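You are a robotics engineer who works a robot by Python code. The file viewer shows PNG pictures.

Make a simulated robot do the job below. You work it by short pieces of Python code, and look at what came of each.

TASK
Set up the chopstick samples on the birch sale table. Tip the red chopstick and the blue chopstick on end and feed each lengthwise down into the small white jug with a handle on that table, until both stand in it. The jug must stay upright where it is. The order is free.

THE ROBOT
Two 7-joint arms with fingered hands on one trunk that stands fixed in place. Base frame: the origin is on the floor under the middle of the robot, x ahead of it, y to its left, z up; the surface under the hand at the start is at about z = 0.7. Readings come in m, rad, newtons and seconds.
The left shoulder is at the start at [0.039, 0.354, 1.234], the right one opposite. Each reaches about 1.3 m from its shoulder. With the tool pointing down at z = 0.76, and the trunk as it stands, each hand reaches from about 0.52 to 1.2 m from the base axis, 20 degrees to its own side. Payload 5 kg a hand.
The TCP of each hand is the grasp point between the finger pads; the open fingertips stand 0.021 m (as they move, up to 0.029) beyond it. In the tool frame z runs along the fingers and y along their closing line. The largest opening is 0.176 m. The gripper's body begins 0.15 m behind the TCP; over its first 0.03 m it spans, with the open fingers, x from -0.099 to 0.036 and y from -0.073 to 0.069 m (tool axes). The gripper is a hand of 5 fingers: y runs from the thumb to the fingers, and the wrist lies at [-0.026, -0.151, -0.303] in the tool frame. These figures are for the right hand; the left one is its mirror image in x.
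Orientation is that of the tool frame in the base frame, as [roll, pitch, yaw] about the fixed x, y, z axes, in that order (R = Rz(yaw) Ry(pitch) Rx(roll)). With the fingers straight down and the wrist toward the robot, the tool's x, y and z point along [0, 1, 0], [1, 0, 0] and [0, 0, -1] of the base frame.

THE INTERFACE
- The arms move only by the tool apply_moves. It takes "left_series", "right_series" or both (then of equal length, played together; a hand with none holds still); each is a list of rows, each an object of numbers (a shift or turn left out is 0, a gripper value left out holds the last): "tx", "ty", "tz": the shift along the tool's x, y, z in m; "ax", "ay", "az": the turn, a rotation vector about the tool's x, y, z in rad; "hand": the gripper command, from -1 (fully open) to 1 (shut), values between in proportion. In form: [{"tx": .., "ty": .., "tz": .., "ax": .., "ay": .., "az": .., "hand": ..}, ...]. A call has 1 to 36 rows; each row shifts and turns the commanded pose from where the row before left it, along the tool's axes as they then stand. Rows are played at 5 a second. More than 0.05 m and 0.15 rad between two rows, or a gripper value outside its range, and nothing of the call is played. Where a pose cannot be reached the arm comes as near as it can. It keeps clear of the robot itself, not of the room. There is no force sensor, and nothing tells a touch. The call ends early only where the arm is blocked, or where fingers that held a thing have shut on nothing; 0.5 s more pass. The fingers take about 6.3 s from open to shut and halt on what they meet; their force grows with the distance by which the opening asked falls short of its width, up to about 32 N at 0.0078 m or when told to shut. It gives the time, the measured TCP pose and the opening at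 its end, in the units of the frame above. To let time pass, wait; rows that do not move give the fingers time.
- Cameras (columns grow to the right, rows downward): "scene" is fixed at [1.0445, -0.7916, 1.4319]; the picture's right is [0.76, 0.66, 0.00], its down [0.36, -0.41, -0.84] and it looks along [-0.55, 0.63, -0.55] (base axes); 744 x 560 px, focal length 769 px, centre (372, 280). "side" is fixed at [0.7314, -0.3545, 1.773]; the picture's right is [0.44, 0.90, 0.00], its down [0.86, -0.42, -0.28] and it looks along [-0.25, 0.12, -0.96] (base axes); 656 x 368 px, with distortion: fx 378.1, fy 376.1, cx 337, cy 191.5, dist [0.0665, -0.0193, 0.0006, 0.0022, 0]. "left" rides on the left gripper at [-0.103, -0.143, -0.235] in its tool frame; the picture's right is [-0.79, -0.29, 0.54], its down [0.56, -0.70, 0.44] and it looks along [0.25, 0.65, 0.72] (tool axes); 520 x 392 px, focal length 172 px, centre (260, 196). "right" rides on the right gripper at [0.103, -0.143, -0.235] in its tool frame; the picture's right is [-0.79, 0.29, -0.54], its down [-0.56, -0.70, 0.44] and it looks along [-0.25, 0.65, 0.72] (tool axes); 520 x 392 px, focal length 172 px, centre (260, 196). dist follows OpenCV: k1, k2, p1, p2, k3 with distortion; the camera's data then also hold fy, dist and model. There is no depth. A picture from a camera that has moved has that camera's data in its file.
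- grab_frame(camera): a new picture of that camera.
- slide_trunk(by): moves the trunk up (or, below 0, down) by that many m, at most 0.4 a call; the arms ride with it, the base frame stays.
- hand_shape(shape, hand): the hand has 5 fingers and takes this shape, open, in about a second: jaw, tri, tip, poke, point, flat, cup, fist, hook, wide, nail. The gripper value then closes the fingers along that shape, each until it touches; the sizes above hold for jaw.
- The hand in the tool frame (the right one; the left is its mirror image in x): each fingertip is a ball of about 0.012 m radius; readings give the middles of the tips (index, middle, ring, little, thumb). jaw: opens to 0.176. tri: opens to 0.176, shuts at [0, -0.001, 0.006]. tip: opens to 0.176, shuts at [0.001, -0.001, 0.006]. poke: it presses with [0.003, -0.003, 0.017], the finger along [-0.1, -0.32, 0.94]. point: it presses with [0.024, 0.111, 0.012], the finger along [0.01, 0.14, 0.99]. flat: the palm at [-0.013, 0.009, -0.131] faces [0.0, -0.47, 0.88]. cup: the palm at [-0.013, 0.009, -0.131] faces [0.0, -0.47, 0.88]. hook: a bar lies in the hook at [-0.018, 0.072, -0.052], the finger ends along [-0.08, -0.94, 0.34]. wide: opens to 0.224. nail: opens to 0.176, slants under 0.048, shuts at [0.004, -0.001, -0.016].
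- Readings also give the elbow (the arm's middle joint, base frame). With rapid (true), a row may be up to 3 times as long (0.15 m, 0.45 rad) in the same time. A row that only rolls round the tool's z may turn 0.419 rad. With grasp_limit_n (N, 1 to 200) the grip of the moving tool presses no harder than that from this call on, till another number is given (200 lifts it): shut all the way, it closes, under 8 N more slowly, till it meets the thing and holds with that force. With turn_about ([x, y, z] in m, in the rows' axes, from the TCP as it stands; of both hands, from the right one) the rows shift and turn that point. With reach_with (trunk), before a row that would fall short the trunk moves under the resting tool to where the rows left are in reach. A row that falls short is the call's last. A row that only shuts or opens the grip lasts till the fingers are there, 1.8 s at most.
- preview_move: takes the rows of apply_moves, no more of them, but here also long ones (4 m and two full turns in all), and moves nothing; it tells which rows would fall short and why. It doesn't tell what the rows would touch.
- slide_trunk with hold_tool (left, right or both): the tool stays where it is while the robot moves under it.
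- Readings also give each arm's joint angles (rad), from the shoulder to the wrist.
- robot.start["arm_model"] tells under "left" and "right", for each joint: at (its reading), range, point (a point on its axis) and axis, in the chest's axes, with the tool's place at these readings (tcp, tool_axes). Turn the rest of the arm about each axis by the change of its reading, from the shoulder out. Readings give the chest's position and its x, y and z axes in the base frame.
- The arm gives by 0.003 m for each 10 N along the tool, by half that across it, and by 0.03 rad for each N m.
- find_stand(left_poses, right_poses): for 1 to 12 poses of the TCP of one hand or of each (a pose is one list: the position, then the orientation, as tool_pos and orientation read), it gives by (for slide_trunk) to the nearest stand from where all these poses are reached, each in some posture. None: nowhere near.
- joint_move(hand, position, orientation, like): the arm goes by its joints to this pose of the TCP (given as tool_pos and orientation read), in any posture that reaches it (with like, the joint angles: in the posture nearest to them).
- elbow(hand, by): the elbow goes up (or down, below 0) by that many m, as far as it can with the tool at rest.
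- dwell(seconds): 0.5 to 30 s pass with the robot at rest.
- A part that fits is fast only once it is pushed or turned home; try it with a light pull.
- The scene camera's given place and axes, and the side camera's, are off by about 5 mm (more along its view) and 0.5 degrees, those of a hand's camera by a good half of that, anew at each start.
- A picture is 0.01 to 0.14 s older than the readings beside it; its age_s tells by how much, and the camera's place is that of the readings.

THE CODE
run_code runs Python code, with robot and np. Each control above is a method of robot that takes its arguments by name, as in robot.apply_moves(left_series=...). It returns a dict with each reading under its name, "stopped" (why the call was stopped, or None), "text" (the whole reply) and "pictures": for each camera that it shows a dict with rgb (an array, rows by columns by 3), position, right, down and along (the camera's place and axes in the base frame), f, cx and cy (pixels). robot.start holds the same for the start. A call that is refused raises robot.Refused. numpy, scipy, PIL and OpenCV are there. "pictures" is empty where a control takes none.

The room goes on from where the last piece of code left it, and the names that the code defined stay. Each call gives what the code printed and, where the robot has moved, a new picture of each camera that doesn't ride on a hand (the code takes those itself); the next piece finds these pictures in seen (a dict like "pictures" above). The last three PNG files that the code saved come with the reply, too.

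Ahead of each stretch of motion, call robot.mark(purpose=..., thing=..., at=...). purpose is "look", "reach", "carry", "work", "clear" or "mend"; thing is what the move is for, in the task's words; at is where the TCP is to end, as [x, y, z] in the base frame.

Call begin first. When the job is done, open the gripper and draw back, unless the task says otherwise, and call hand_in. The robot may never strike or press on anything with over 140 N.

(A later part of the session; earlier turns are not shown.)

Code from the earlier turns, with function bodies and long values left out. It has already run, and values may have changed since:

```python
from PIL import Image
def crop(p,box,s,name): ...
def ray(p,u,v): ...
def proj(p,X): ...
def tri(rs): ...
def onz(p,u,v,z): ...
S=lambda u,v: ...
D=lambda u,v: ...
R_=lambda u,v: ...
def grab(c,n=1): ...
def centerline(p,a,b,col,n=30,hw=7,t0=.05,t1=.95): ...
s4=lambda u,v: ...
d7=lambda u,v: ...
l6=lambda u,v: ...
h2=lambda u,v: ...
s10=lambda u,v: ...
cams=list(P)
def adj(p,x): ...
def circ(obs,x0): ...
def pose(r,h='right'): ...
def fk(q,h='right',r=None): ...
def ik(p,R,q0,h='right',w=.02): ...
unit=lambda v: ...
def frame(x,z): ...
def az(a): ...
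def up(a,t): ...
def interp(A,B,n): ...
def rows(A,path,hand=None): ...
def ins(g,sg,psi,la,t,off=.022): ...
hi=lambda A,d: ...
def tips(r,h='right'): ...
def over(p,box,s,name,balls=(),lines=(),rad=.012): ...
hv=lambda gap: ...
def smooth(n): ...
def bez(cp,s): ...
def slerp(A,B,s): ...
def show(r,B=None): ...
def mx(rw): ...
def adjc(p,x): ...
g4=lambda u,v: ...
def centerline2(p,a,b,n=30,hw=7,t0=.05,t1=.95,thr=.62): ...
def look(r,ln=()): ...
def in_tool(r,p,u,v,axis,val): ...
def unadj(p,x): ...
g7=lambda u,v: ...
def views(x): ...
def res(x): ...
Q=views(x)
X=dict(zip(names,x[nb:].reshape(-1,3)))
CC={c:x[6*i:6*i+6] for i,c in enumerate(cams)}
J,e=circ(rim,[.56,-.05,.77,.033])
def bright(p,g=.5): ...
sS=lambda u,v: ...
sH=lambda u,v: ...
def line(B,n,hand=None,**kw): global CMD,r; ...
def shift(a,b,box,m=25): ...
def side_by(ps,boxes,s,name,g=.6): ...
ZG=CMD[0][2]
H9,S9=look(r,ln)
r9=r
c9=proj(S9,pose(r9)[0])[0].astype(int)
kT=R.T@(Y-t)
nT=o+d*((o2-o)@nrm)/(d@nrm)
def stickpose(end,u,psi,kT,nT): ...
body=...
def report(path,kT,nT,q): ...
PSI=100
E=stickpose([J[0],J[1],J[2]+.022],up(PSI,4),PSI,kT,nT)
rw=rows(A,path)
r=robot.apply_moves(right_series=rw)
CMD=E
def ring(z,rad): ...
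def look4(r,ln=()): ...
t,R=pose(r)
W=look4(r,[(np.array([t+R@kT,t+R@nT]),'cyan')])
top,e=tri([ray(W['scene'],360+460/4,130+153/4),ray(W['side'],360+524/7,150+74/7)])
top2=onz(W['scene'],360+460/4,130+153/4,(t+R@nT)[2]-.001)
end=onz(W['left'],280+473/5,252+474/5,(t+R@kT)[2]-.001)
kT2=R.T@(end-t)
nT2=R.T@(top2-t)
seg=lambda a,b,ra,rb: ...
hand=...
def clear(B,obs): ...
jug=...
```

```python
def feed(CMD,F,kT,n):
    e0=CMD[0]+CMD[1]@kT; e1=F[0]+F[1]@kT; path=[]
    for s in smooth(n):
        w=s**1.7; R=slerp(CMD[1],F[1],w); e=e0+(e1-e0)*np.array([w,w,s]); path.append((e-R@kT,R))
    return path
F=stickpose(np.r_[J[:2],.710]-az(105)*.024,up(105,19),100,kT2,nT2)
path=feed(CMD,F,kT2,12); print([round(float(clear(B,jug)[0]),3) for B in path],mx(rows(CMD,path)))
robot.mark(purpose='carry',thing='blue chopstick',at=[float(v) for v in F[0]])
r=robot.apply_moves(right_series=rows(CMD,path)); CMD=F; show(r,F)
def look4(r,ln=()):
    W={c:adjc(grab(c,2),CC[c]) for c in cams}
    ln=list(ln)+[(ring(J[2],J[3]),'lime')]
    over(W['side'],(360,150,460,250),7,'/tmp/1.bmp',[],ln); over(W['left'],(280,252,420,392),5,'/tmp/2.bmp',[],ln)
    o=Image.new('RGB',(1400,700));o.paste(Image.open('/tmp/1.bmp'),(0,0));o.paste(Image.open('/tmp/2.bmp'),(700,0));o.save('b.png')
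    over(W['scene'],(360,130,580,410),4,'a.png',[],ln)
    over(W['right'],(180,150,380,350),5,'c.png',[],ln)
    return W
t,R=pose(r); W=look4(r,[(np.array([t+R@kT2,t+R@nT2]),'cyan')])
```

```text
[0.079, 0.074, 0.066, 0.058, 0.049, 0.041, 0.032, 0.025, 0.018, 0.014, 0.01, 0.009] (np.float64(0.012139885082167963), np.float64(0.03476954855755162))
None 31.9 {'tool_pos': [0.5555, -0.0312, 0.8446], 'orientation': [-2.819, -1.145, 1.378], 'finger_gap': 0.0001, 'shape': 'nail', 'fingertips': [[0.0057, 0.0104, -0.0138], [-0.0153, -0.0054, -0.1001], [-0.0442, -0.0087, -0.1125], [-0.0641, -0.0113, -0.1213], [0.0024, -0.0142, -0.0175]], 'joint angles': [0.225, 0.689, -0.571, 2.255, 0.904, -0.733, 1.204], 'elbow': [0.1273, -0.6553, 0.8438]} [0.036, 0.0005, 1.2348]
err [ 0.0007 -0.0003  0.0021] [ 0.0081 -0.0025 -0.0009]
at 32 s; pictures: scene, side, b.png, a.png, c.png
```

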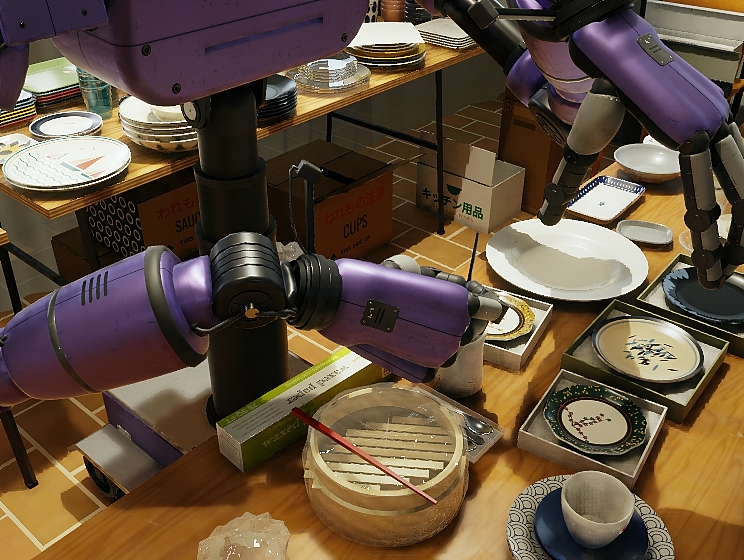

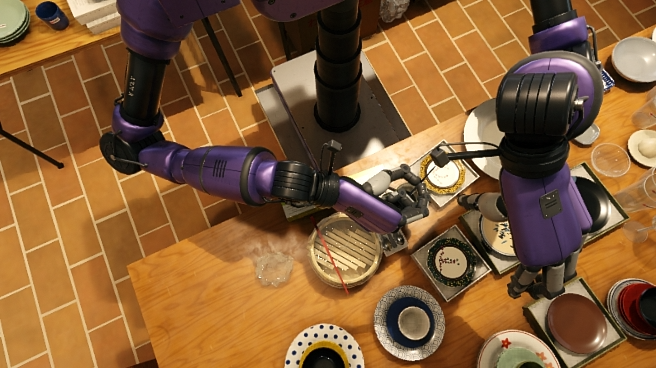

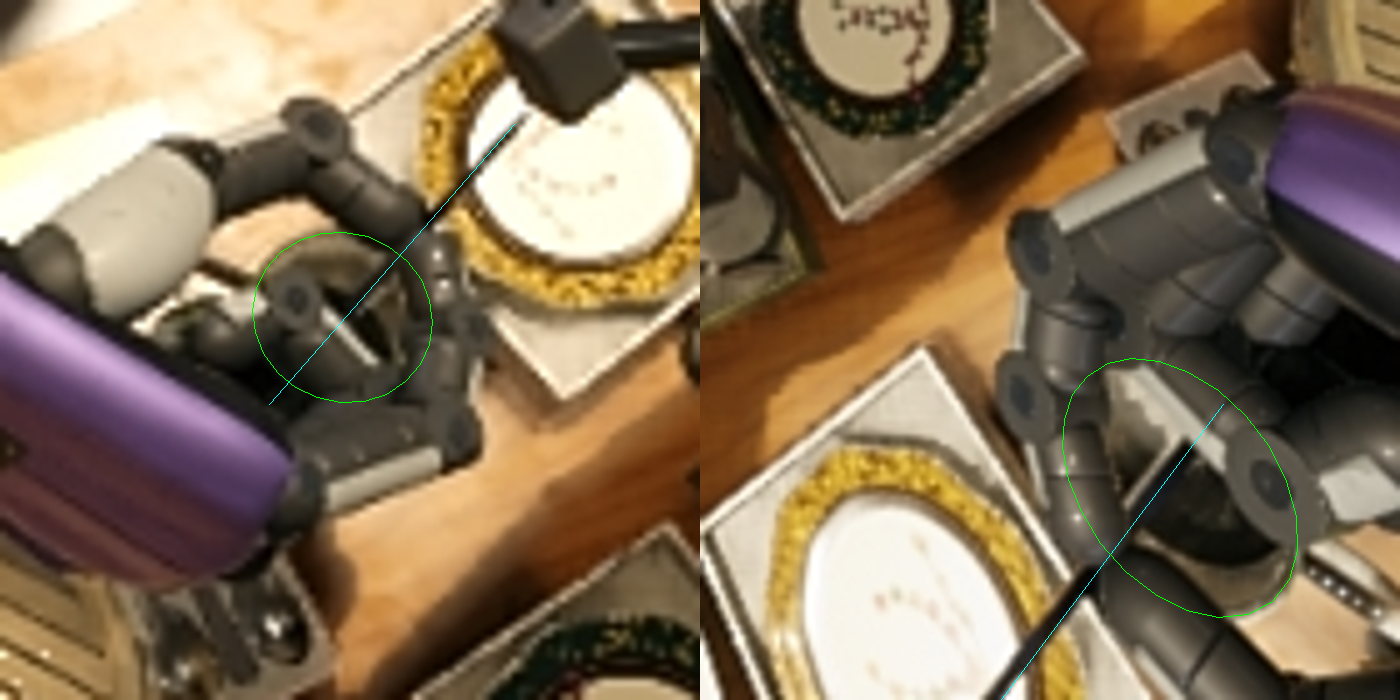

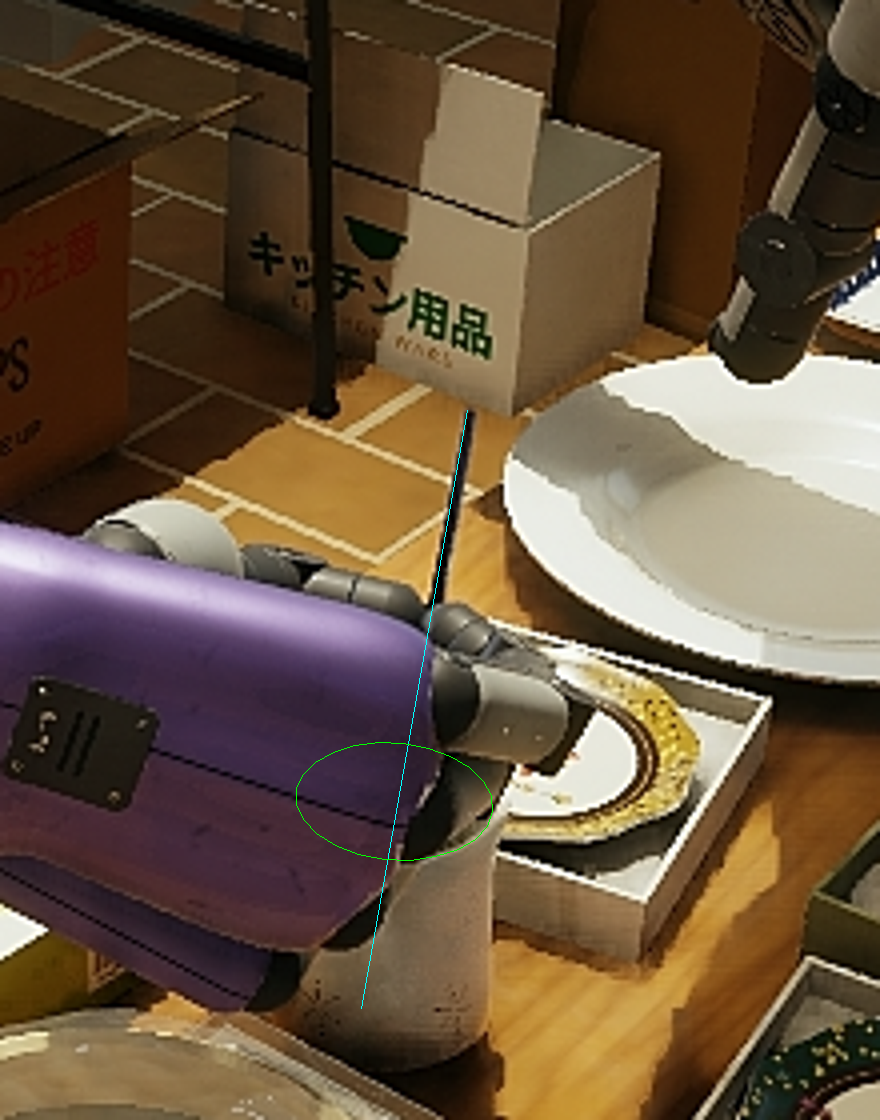

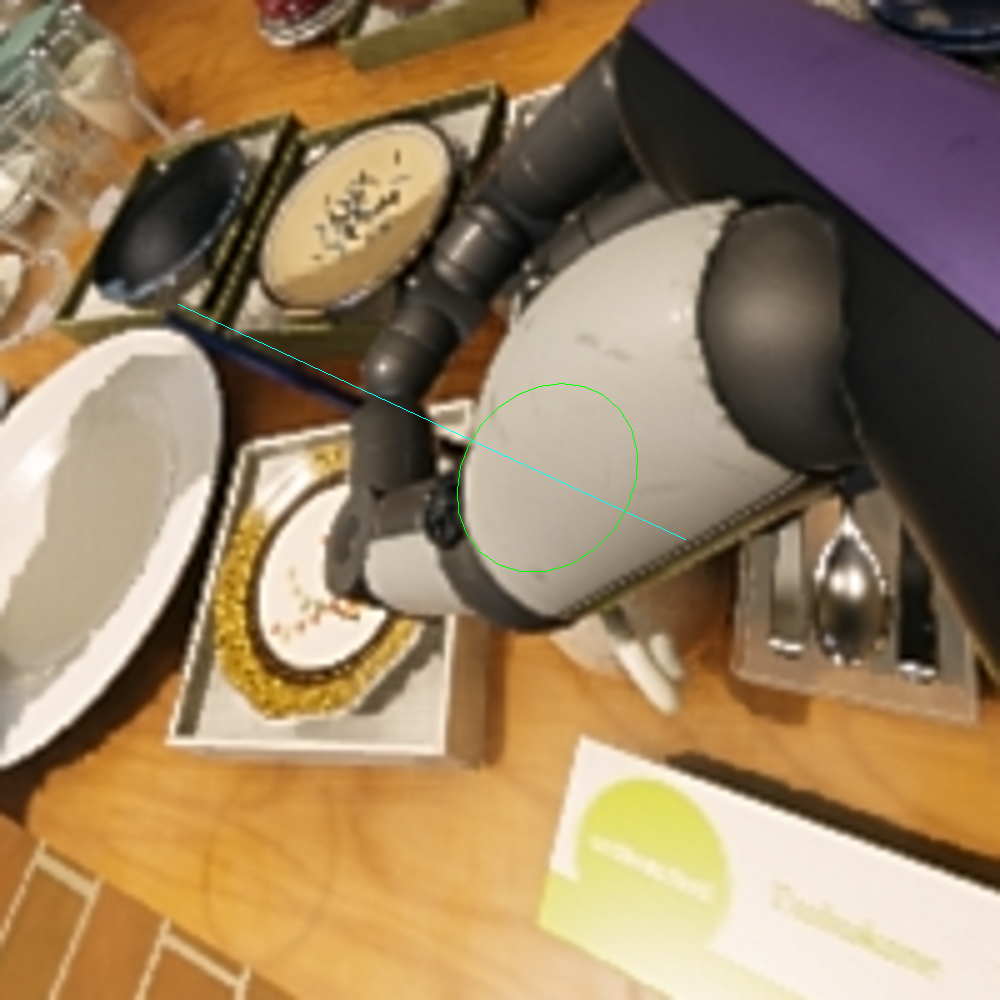

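```python
robot.mark(purpose='clear',thing='blue chopstick',at=[float(v) for v in CMD[0]+[0,-.04,.04]])
r=robot.apply_moves(right_series=[{'hand':hv(.017)}]); show(r,CMD)
W=look4(r)
```

```text
None 33.4 {'tool_pos': [0.5554, -0.0314, 0.8448], 'orientation': [-2.819, -1.145, 1.378], 'finger_gap': 0.0176, 'shape': 'nail', 'fingertips': [[0.0051, 0.0218, -0.0135], [-0.0152, -0.0075, -0.0831], [-0.0439, -0.0122, -0.0971], [-0.0647, -0.0131, -0.1103], [0.002, -0.0229, -0.0171]], 'joint angles': [0.225, 0.689, -0.571, 2.257, 0.904, -0.735, 1.204], 'elbow': [0.1286, -0.6547, 0.846]} [0.0358, 0.0004, 1.2348]
err [ 0.0006 -0.0005  0.0023] [ 0.0081 -0.0025 -0.0009]
at 33 s; pictures: scene, side, b.png, a.png, c.png
```

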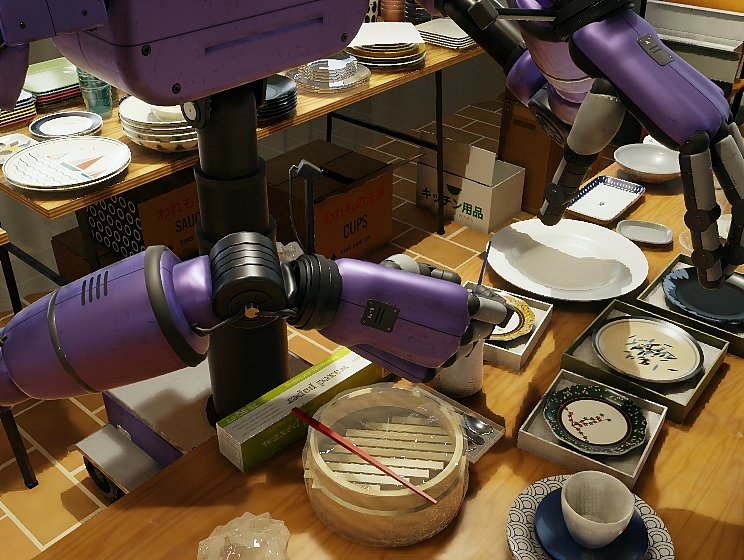

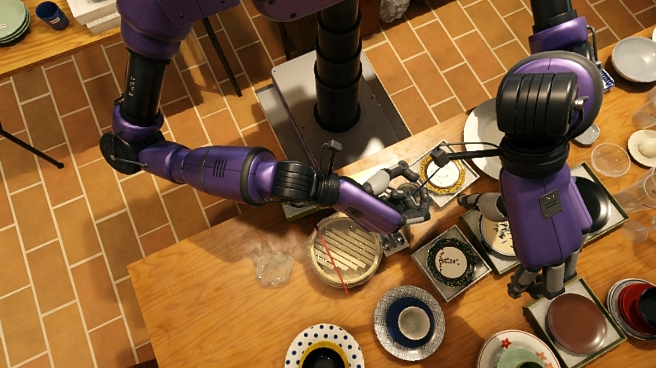

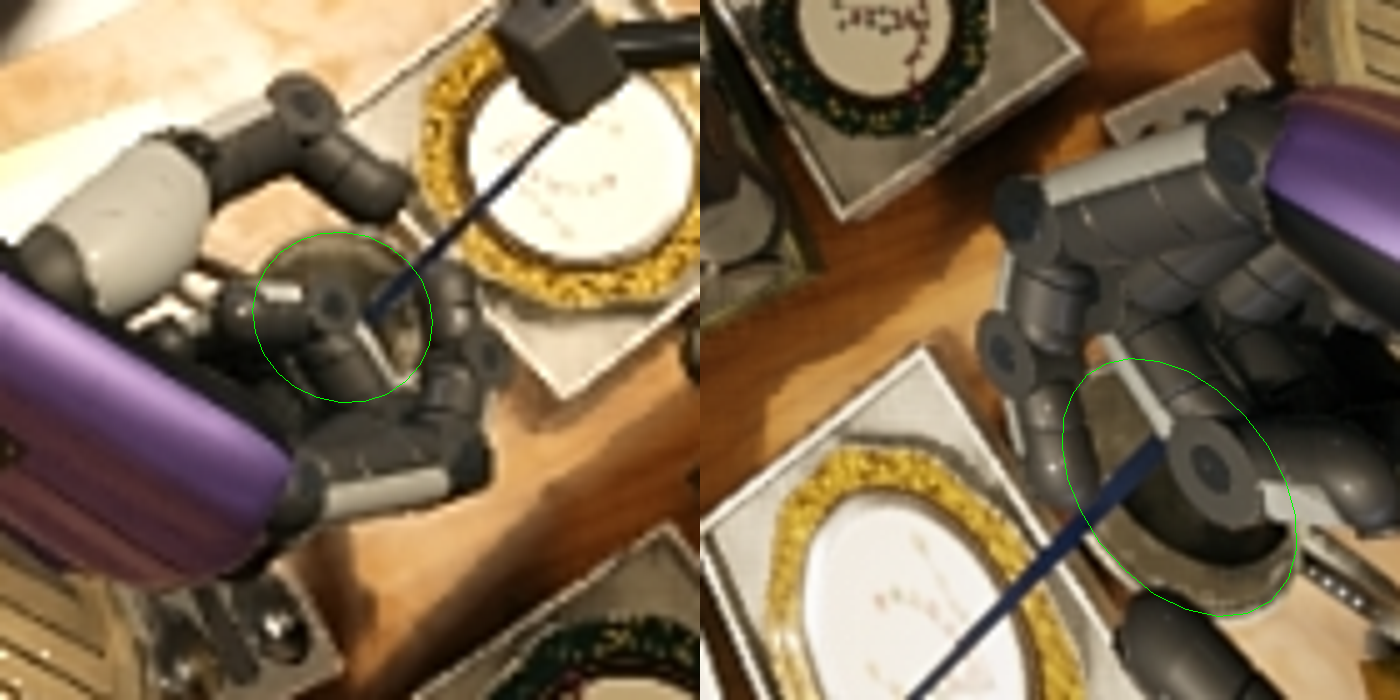

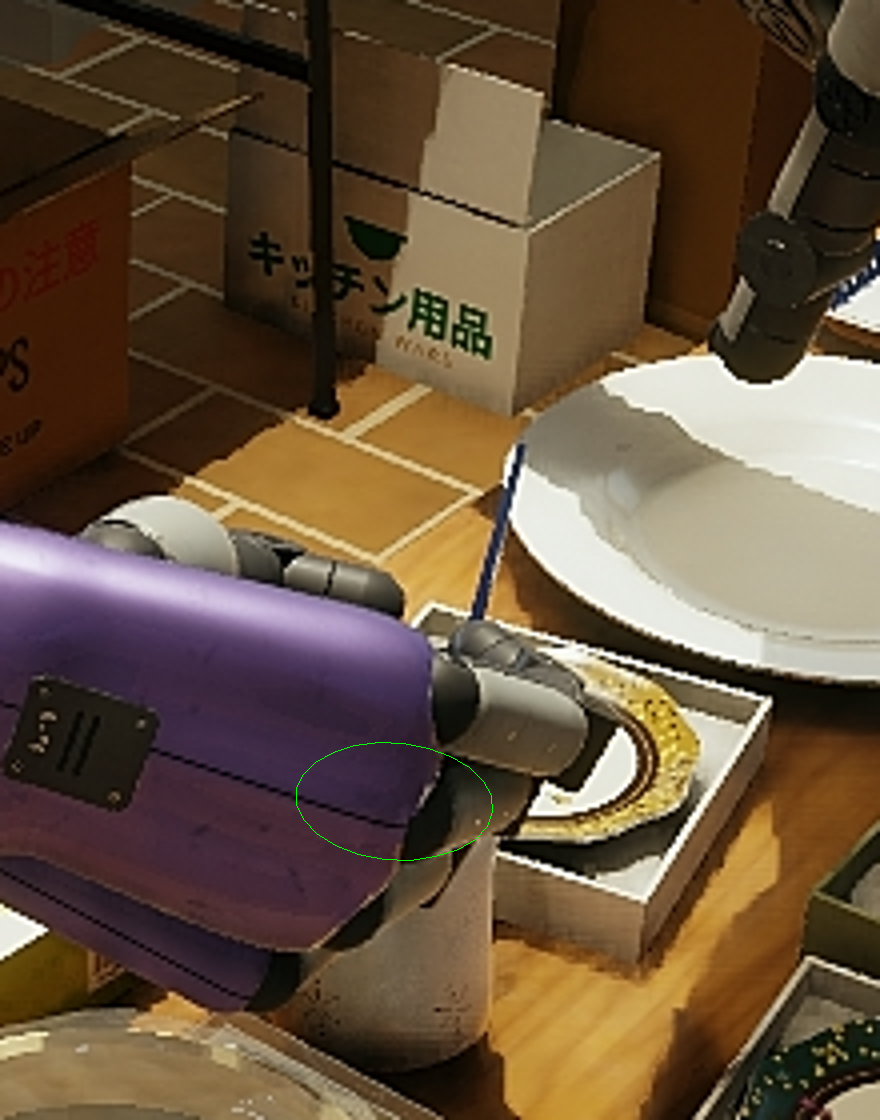

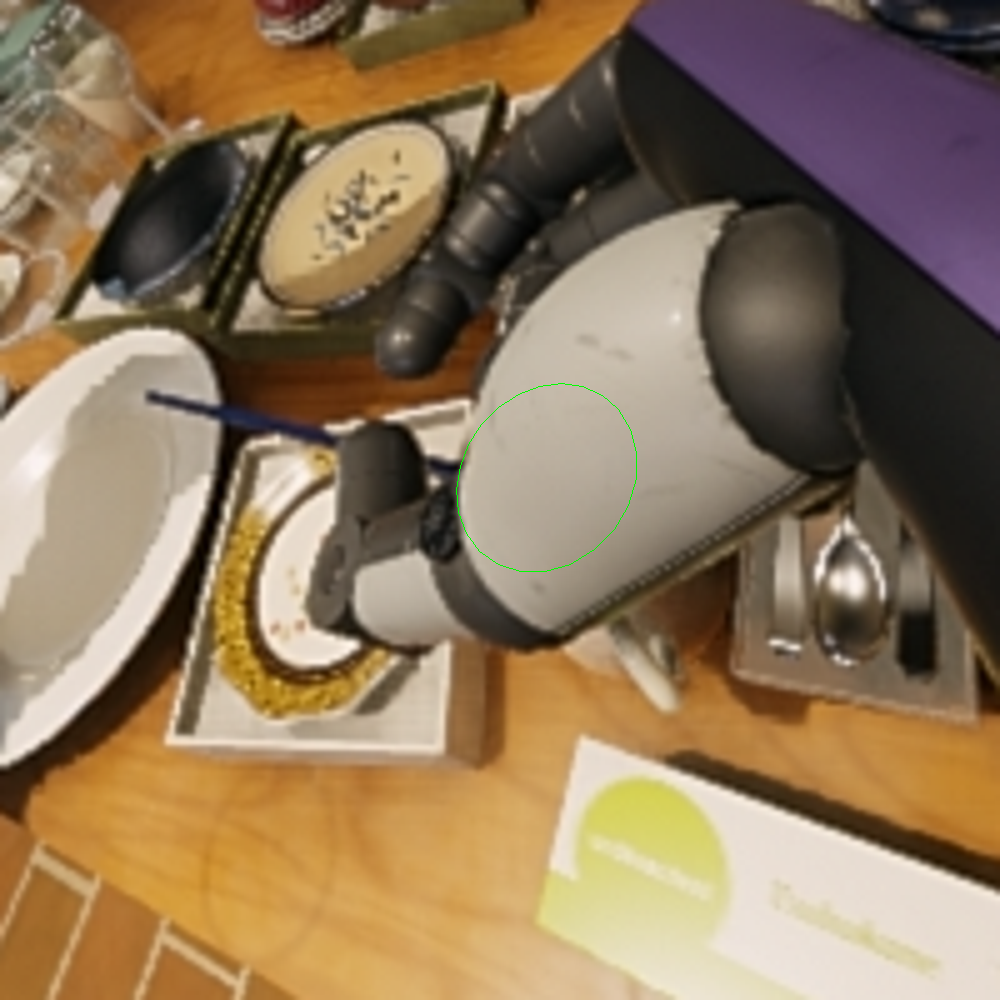

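```python
ur=unit(X['rn']-X['rk']); Rr=frame(-ur*[1,1,0],[0,0,-1])
pr=X['rk']+ur*.141-Rr@[.004,-.001,0]; Gr=(np.r_[pr[:2],ZG],Rr); print(Gr[0])
A=CMD;B=hi(Gr,.014)
path=[(bez([A[0],A[0]+[.008,-.06,.075],B[0]+[0,0,.11],B[0]],s),slerp(A[1],B[1],np.clip((s-.03)/.94,0,1))) for s in smooth(20)]
print([round(float(clear(b,jug)[0]),3) for b in path]); rw=rows(A,path); print(mx(rw))
print([round(float((body@b[1].T+b[0])[:,2].min()),3) for b in path])
pv=robot.preview_move(right_series=rw)['text'];print(pv)
if pv.startswith('every row') and min(clear(b,jug)[0] for b in path)>.008:
    robot.mark(purpose='reach',thing='red chopstick',at=[float(v) for v in Gr[0]])
    r=robot.apply_moves(right_series=rw); CMD=B; show(r,B)
    ln=[(np.array([X['rk'],X['rn']]),'yellow')]
    H10,S10=look(r,ln); t,R=pose(r); print(R.T@(X['rk']-t),R.T@(X['rn']-t))
```

```text
[ 0.6465 -0.3195  0.779 ]
[0.014, 0.023, 0.036, 0.051, 0.07, 0.09, 0.105, 0.117, 0.131, 0.143, 0.153, 0.163, 0.171, 0.176, 0.176, 0.171, 0.166, 0.161, 0.157, 0.155]
(np.float64(0.027408329304848923), np.float64(0.13125203713763034))
[0.779, 0.788, 0.799, 0.812, 0.826, 0.84, 0.853, 0.865, 0.875, 0.883, 0.888, 0.883, 0.875, 0.867, 0.857, 0.847, 0.838, 0.828, 0.82, 0.813]
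every row is in reach
right fingertips at the last pose, as now bent (base frame): [[0.642, -0.297, 0.808], [0.662, -0.326, 0.876], [0.691, -0.331, 0.89], [0.711, -0.332, 0.903], [0.645, -0.342, 0.809]]
None 37.9 {'tool_pos': [0.6473, -0.3184, 0.7927], 'orientation': [3.139, 0.0, 3.141], 'finger_gap': 0.0176, 'shape': 'nail', 'fingertips': [[0.0072, 0.022, -0.0132], [-0.0181, -0.0079, -0.083], [-0.0439, -0.0122, -0.0971], [-0.0638, -0.0136, -0.1088], [0.0029, -0.023, -0.0161]], 'joint angles': [0.799, 0.874, -0.695, 1.834, 1.609, -1.41, -0.881], 'elbow': [0.2831, -0.7244, 0.9985]} [0.036, 0.0004, 1.2348]
err [ 0.0008  0.0011 -0.0003] [ 0.0026  0.     -0.0025]
[ 0.1458 -0.0025  0.0097] [-0.0741 -0.002   0.0127]
at 38 s; pictures: scene, side, c.png, a.png
```

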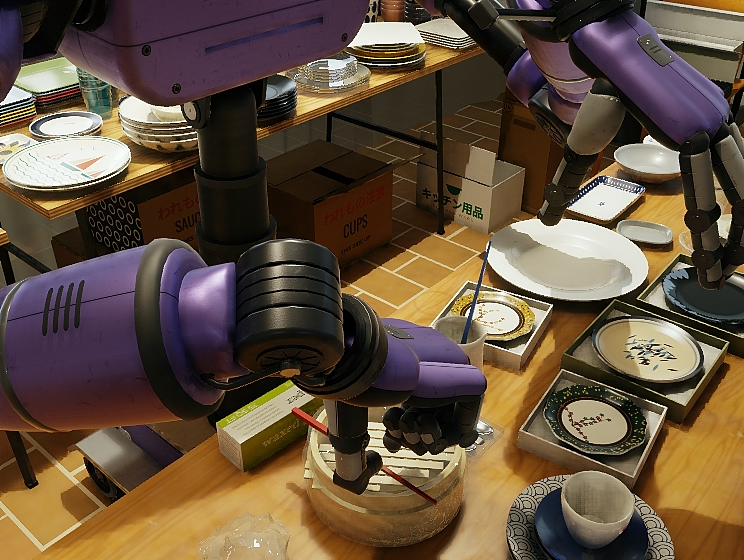

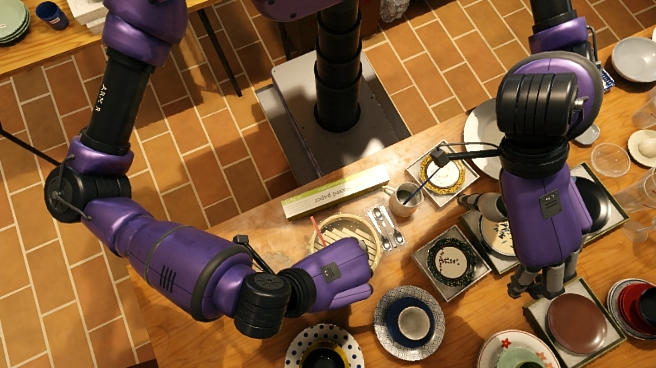

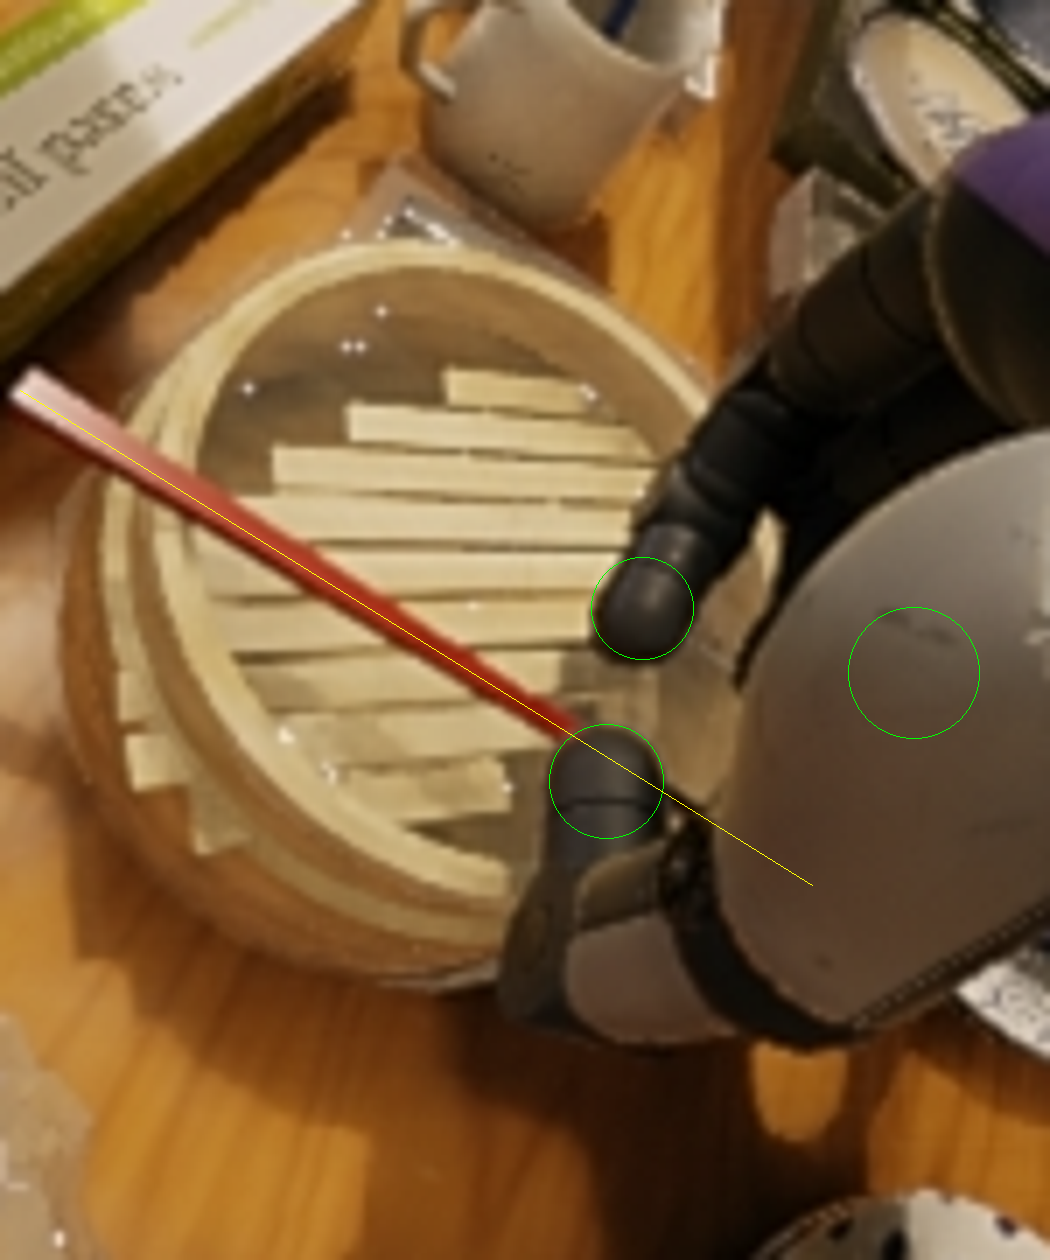

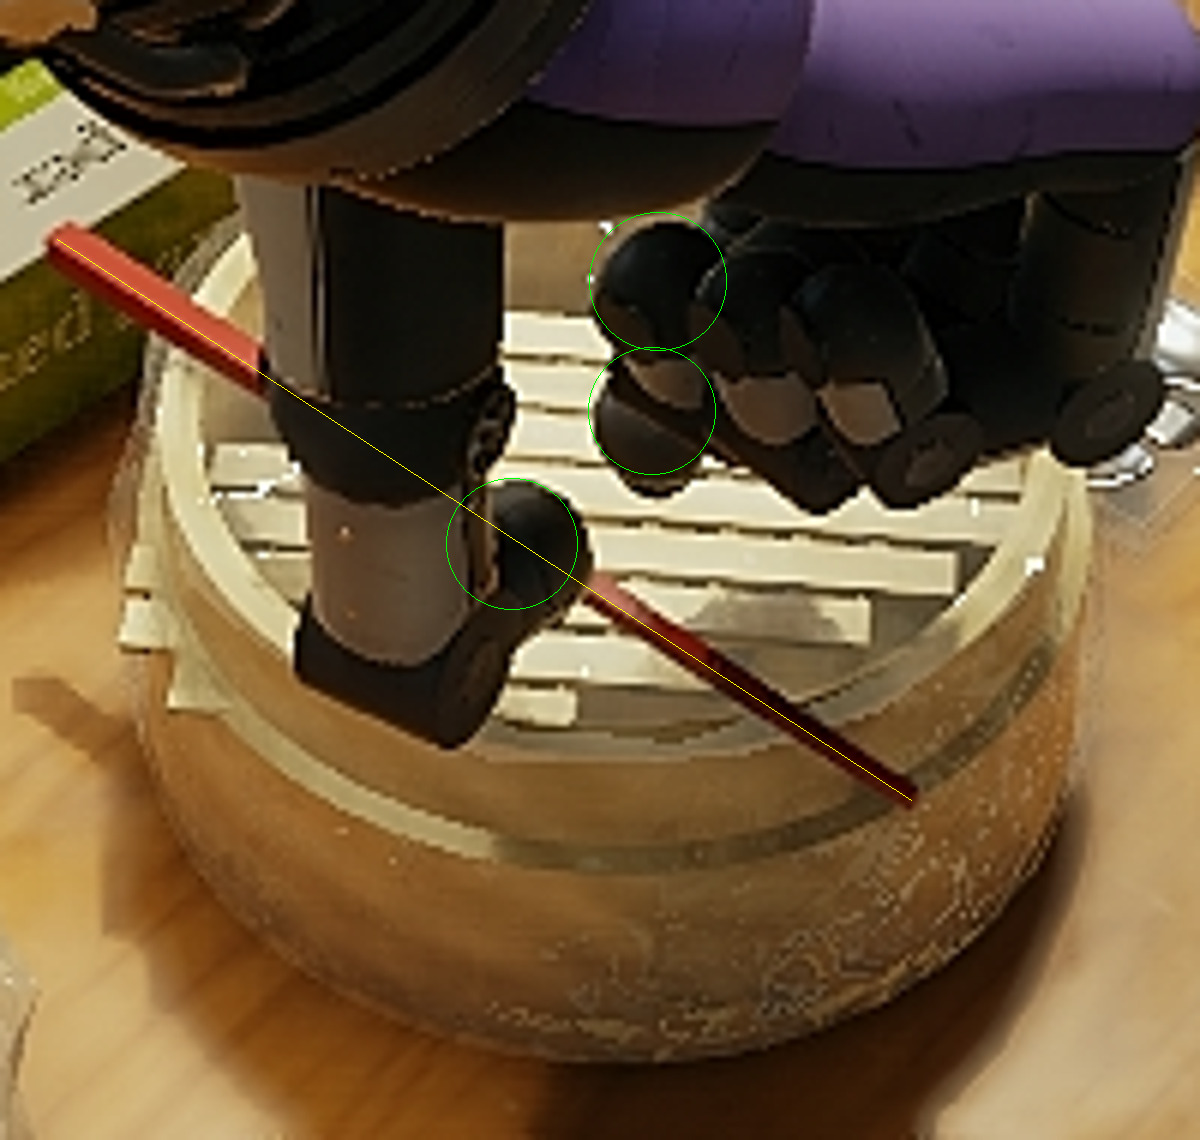

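```python
WB={c:adjc(grab(c,2),CC[c]) for c in cams}
line((Gr[0]+[0,-.0005,0],Gr[1]),4)
r=robot.apply_moves(right_series=[{'hand':1.0}],grasp_limit_n=5); show(r,CMD)
robot.mark(purpose='carry',thing='red chopstick',at=[.58,-.04,.84])
B=hi(CMD,.04)
r=robot.apply_moves(right_series=rows(CMD,interp(CMD,B,5))); CMD=B; show(r,B)
W={c:adjc(grab(c,2),CC[c]) for c in cams}
over(W['right'],(140,130,320,310),6,'c.png',[(tips(r)[[0,4]],'lime')],ln)
over(W['scene'],(270,340,480,520),6,'a.png',[(tips(r)[[0,4]],'lime')],ln)
over(W['side'],(290,150,460,310),7,'b.png',[],ln)
```

```text
None 39.2 {'tool_pos': [0.6471, -0.3195, 0.7807], 'orientation': [3.139, -0.002, 3.141], 'finger_gap': 0.018, 'shape': 'nail', 'fingertips': [[0.0072, 0.022, -0.0132], [-0.0181, -0.0079, -0.083], [-0.0439, -0.0122, -0.0971], [-0.0638, -0.0136, -0.1088], [0.0029, -0.023, -0.0161]], 'joint angles': [0.792, 0.878, -0.716, 1.824, 1.606, -1.386, -0.899], 'elbow': [0.2818, -0.7233, 1.0012]} [0.0363, 0.0005, 1.2351]
err [0.0006 0.0005 0.0017] [ 0.0026  0.002  -0.0025]
None 40.5 {'tool_pos': [0.6467, -0.3193, 0.7803], 'orientation': [3.139, -0.002, 3.141], 'finger_gap': 0.0, 'shape': 'nail', 'fingertips': [[0.0077, 0.0095, -0.0149], [-0.0168, -0.007, -0.086], [-0.0443, -0.0117, -0.0999], [-0.0648, -0.0132, -0.1102], [0.0032, -0.0126, -0.0171]], 'joint angles': [0.792, 0.878, -0.716, 1.826, 1.604, -1.386, -0.897], 'elbow': [0.2827, -0.7222, 0.9991]} [0.0363, 0.0005, 1.235]
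err [0.0002 0.0007 0.0013] [ 0.0026  0.002  -0.0025]
None 41.9 {'tool_pos': [0.6456, -0.3189, 0.8199], 'orientation': [3.141, 0.001, 3.141], 'finger_gap': 0.0, 'shape': 'nail', 'fingertips': [[0.0053, 0.0102, -0.0135], [-0.0154, -0.0047, -0.0988], [-0.0439, -0.0084, -0.1125], [-0.0641, -0.0111, -0.1207], [0.0032, -0.0126, -0.0171]], 'joint angles': [0.833, 0.887, -0.696, 1.852, 1.63, -1.426, -0.853], 'elbow': [0.2899, -0.7265, 1.0128]} [0.0364, 0.0005, 1.2351]
err [-0.0009  0.0011  0.0009] [ 0.0006 -0.001  -0.0025]
at 42 s; pictures: scene, side, c.png, a.png, b.png
```

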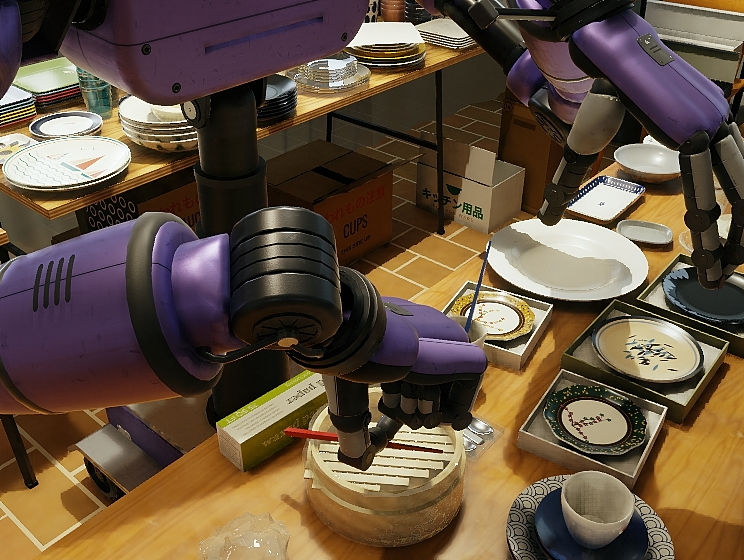

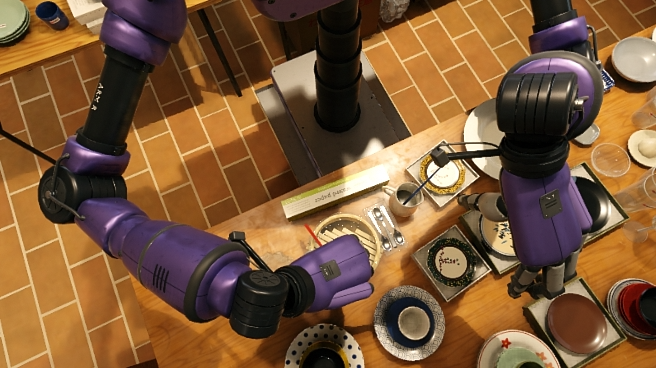

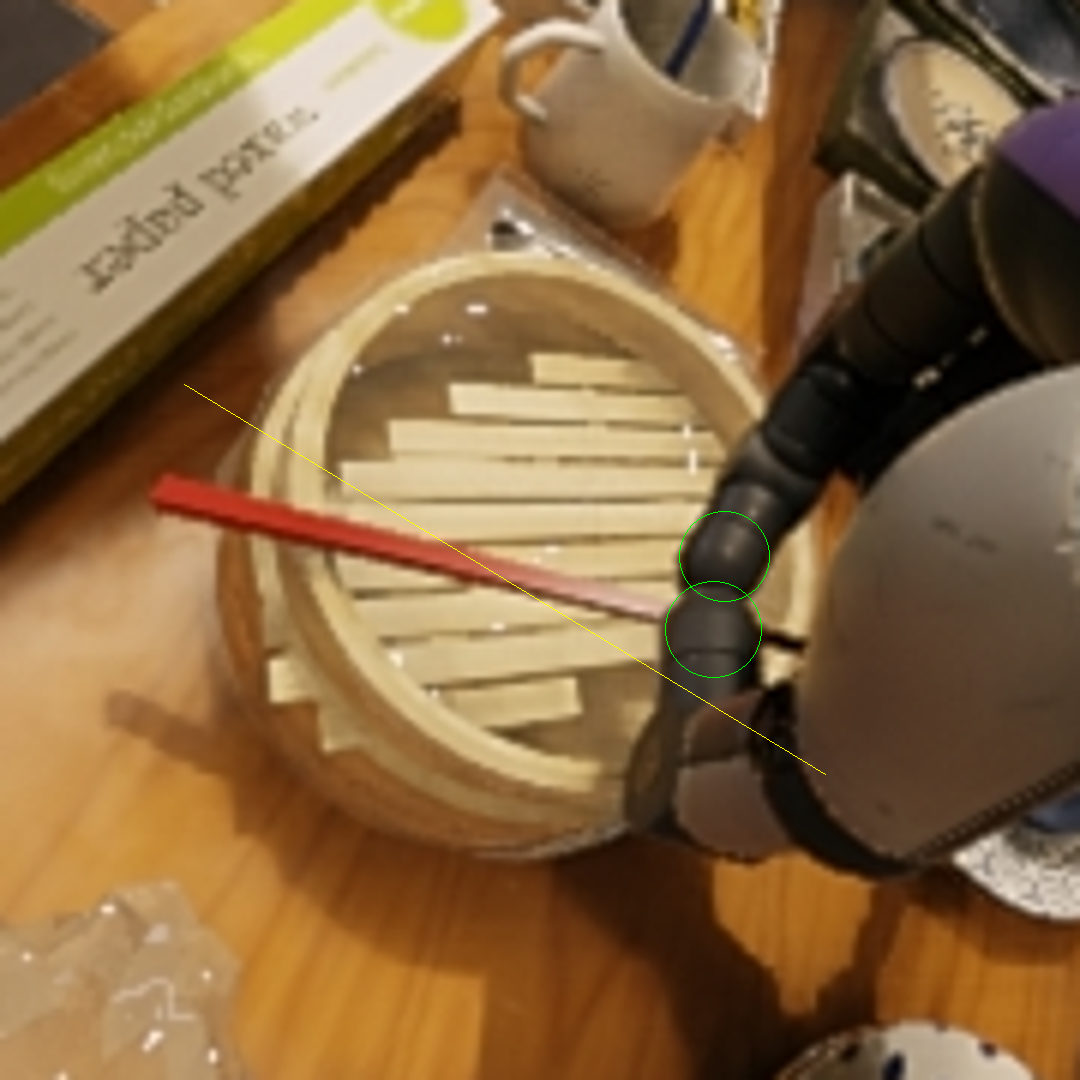

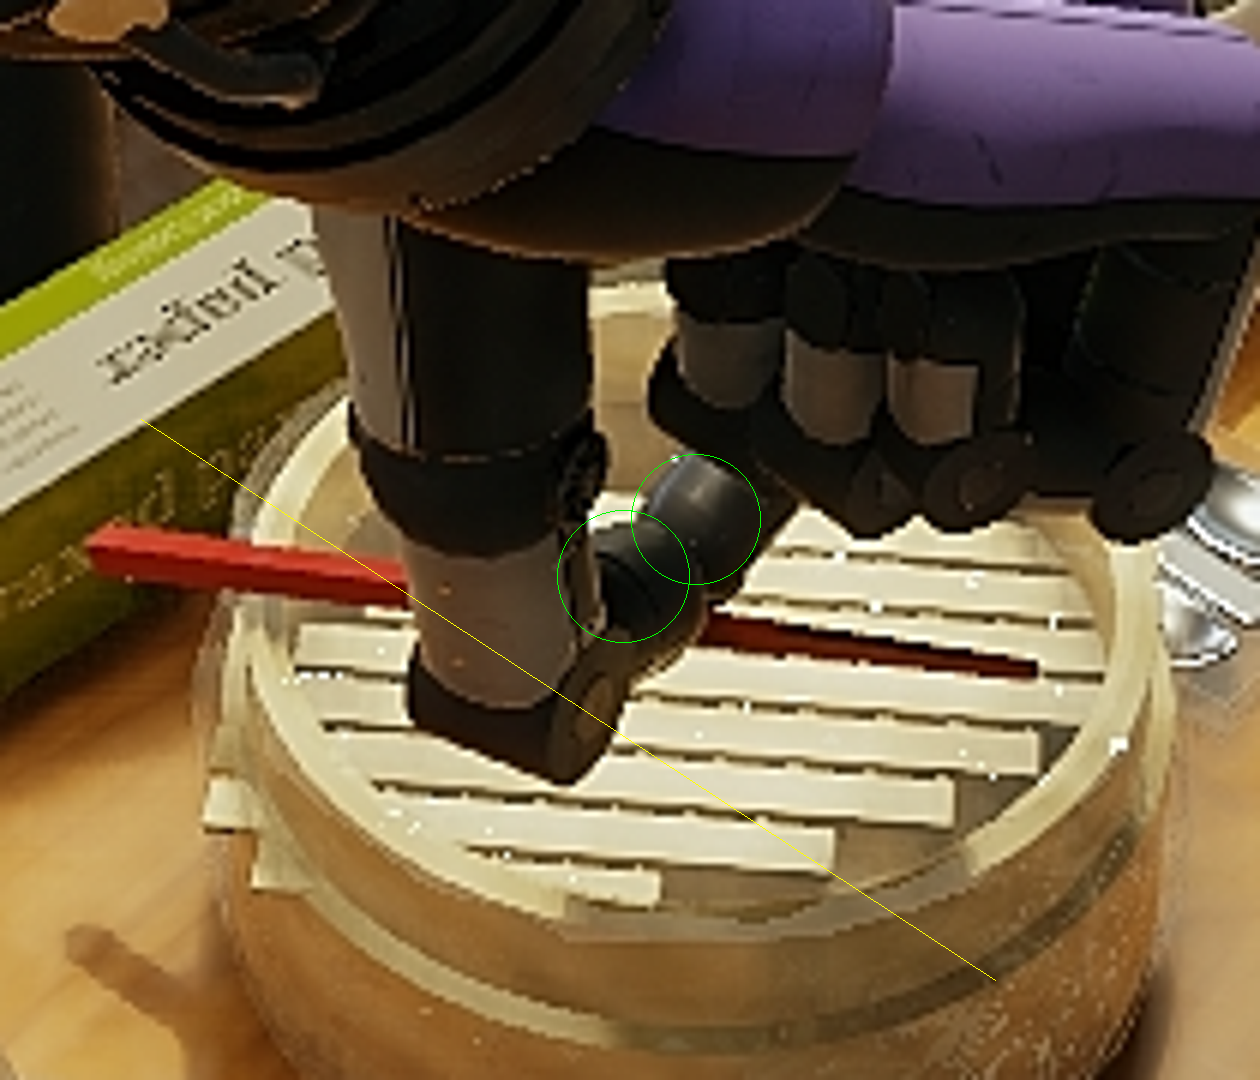

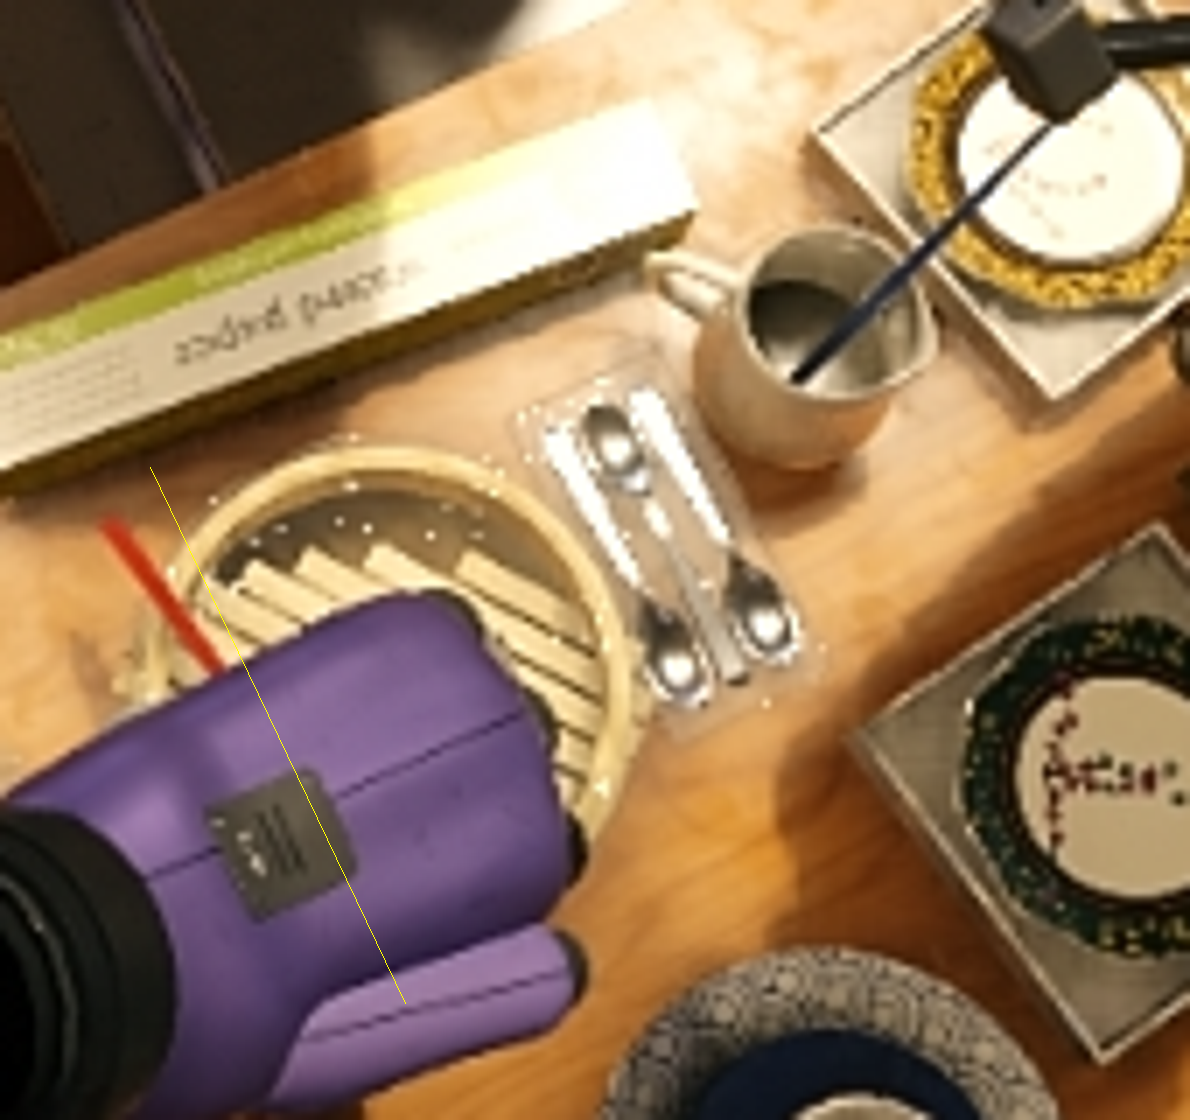

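```python
t,R=pose(r)
Y,e=tri([ray(W['right'],140+155/6,130+493/6),ray(W['scene'],270+93/6,340+545/6),ray(W['side'],290+108/7,150+521/7)]); print(Y,e)
kR=R.T@(Y-t);print('thick',kR)
o,d=ray(W['scene'],270+1037/6,340+668/6); o2,d2=ray(W['right'],140+800/6,130+644/6); nrm=np.cross(d2,Y-o2)
N=o+d*((o2-o)@nrm)/(d@nrm); nR=R.T@(N-t); print('thin',N,nR,np.linalg.norm(nR-kR),kR+(nR-kR)*(.004-kR[0])/(nR[0]-kR[0]))
over(WB['left'],(280,190,520,392),5,'b.png');over(W['left'],(280,190,520,392),5,'c.png');over(WB['scene'],(420,230,520,360),8,'a.png')
```

```text
[ 0.511  -0.3443  0.7707] [0.0006, 0.0003, 0.0004]
thick [ 0.1346 -0.0255  0.0491]
thin [ 0.718  -0.3088  0.8471] [-0.0724  0.0101 -0.0271] 0.22345282426287233 [ 0.004 -0.003  0.001]
at 42 s; pictures: b.png, c.png, a.png
```

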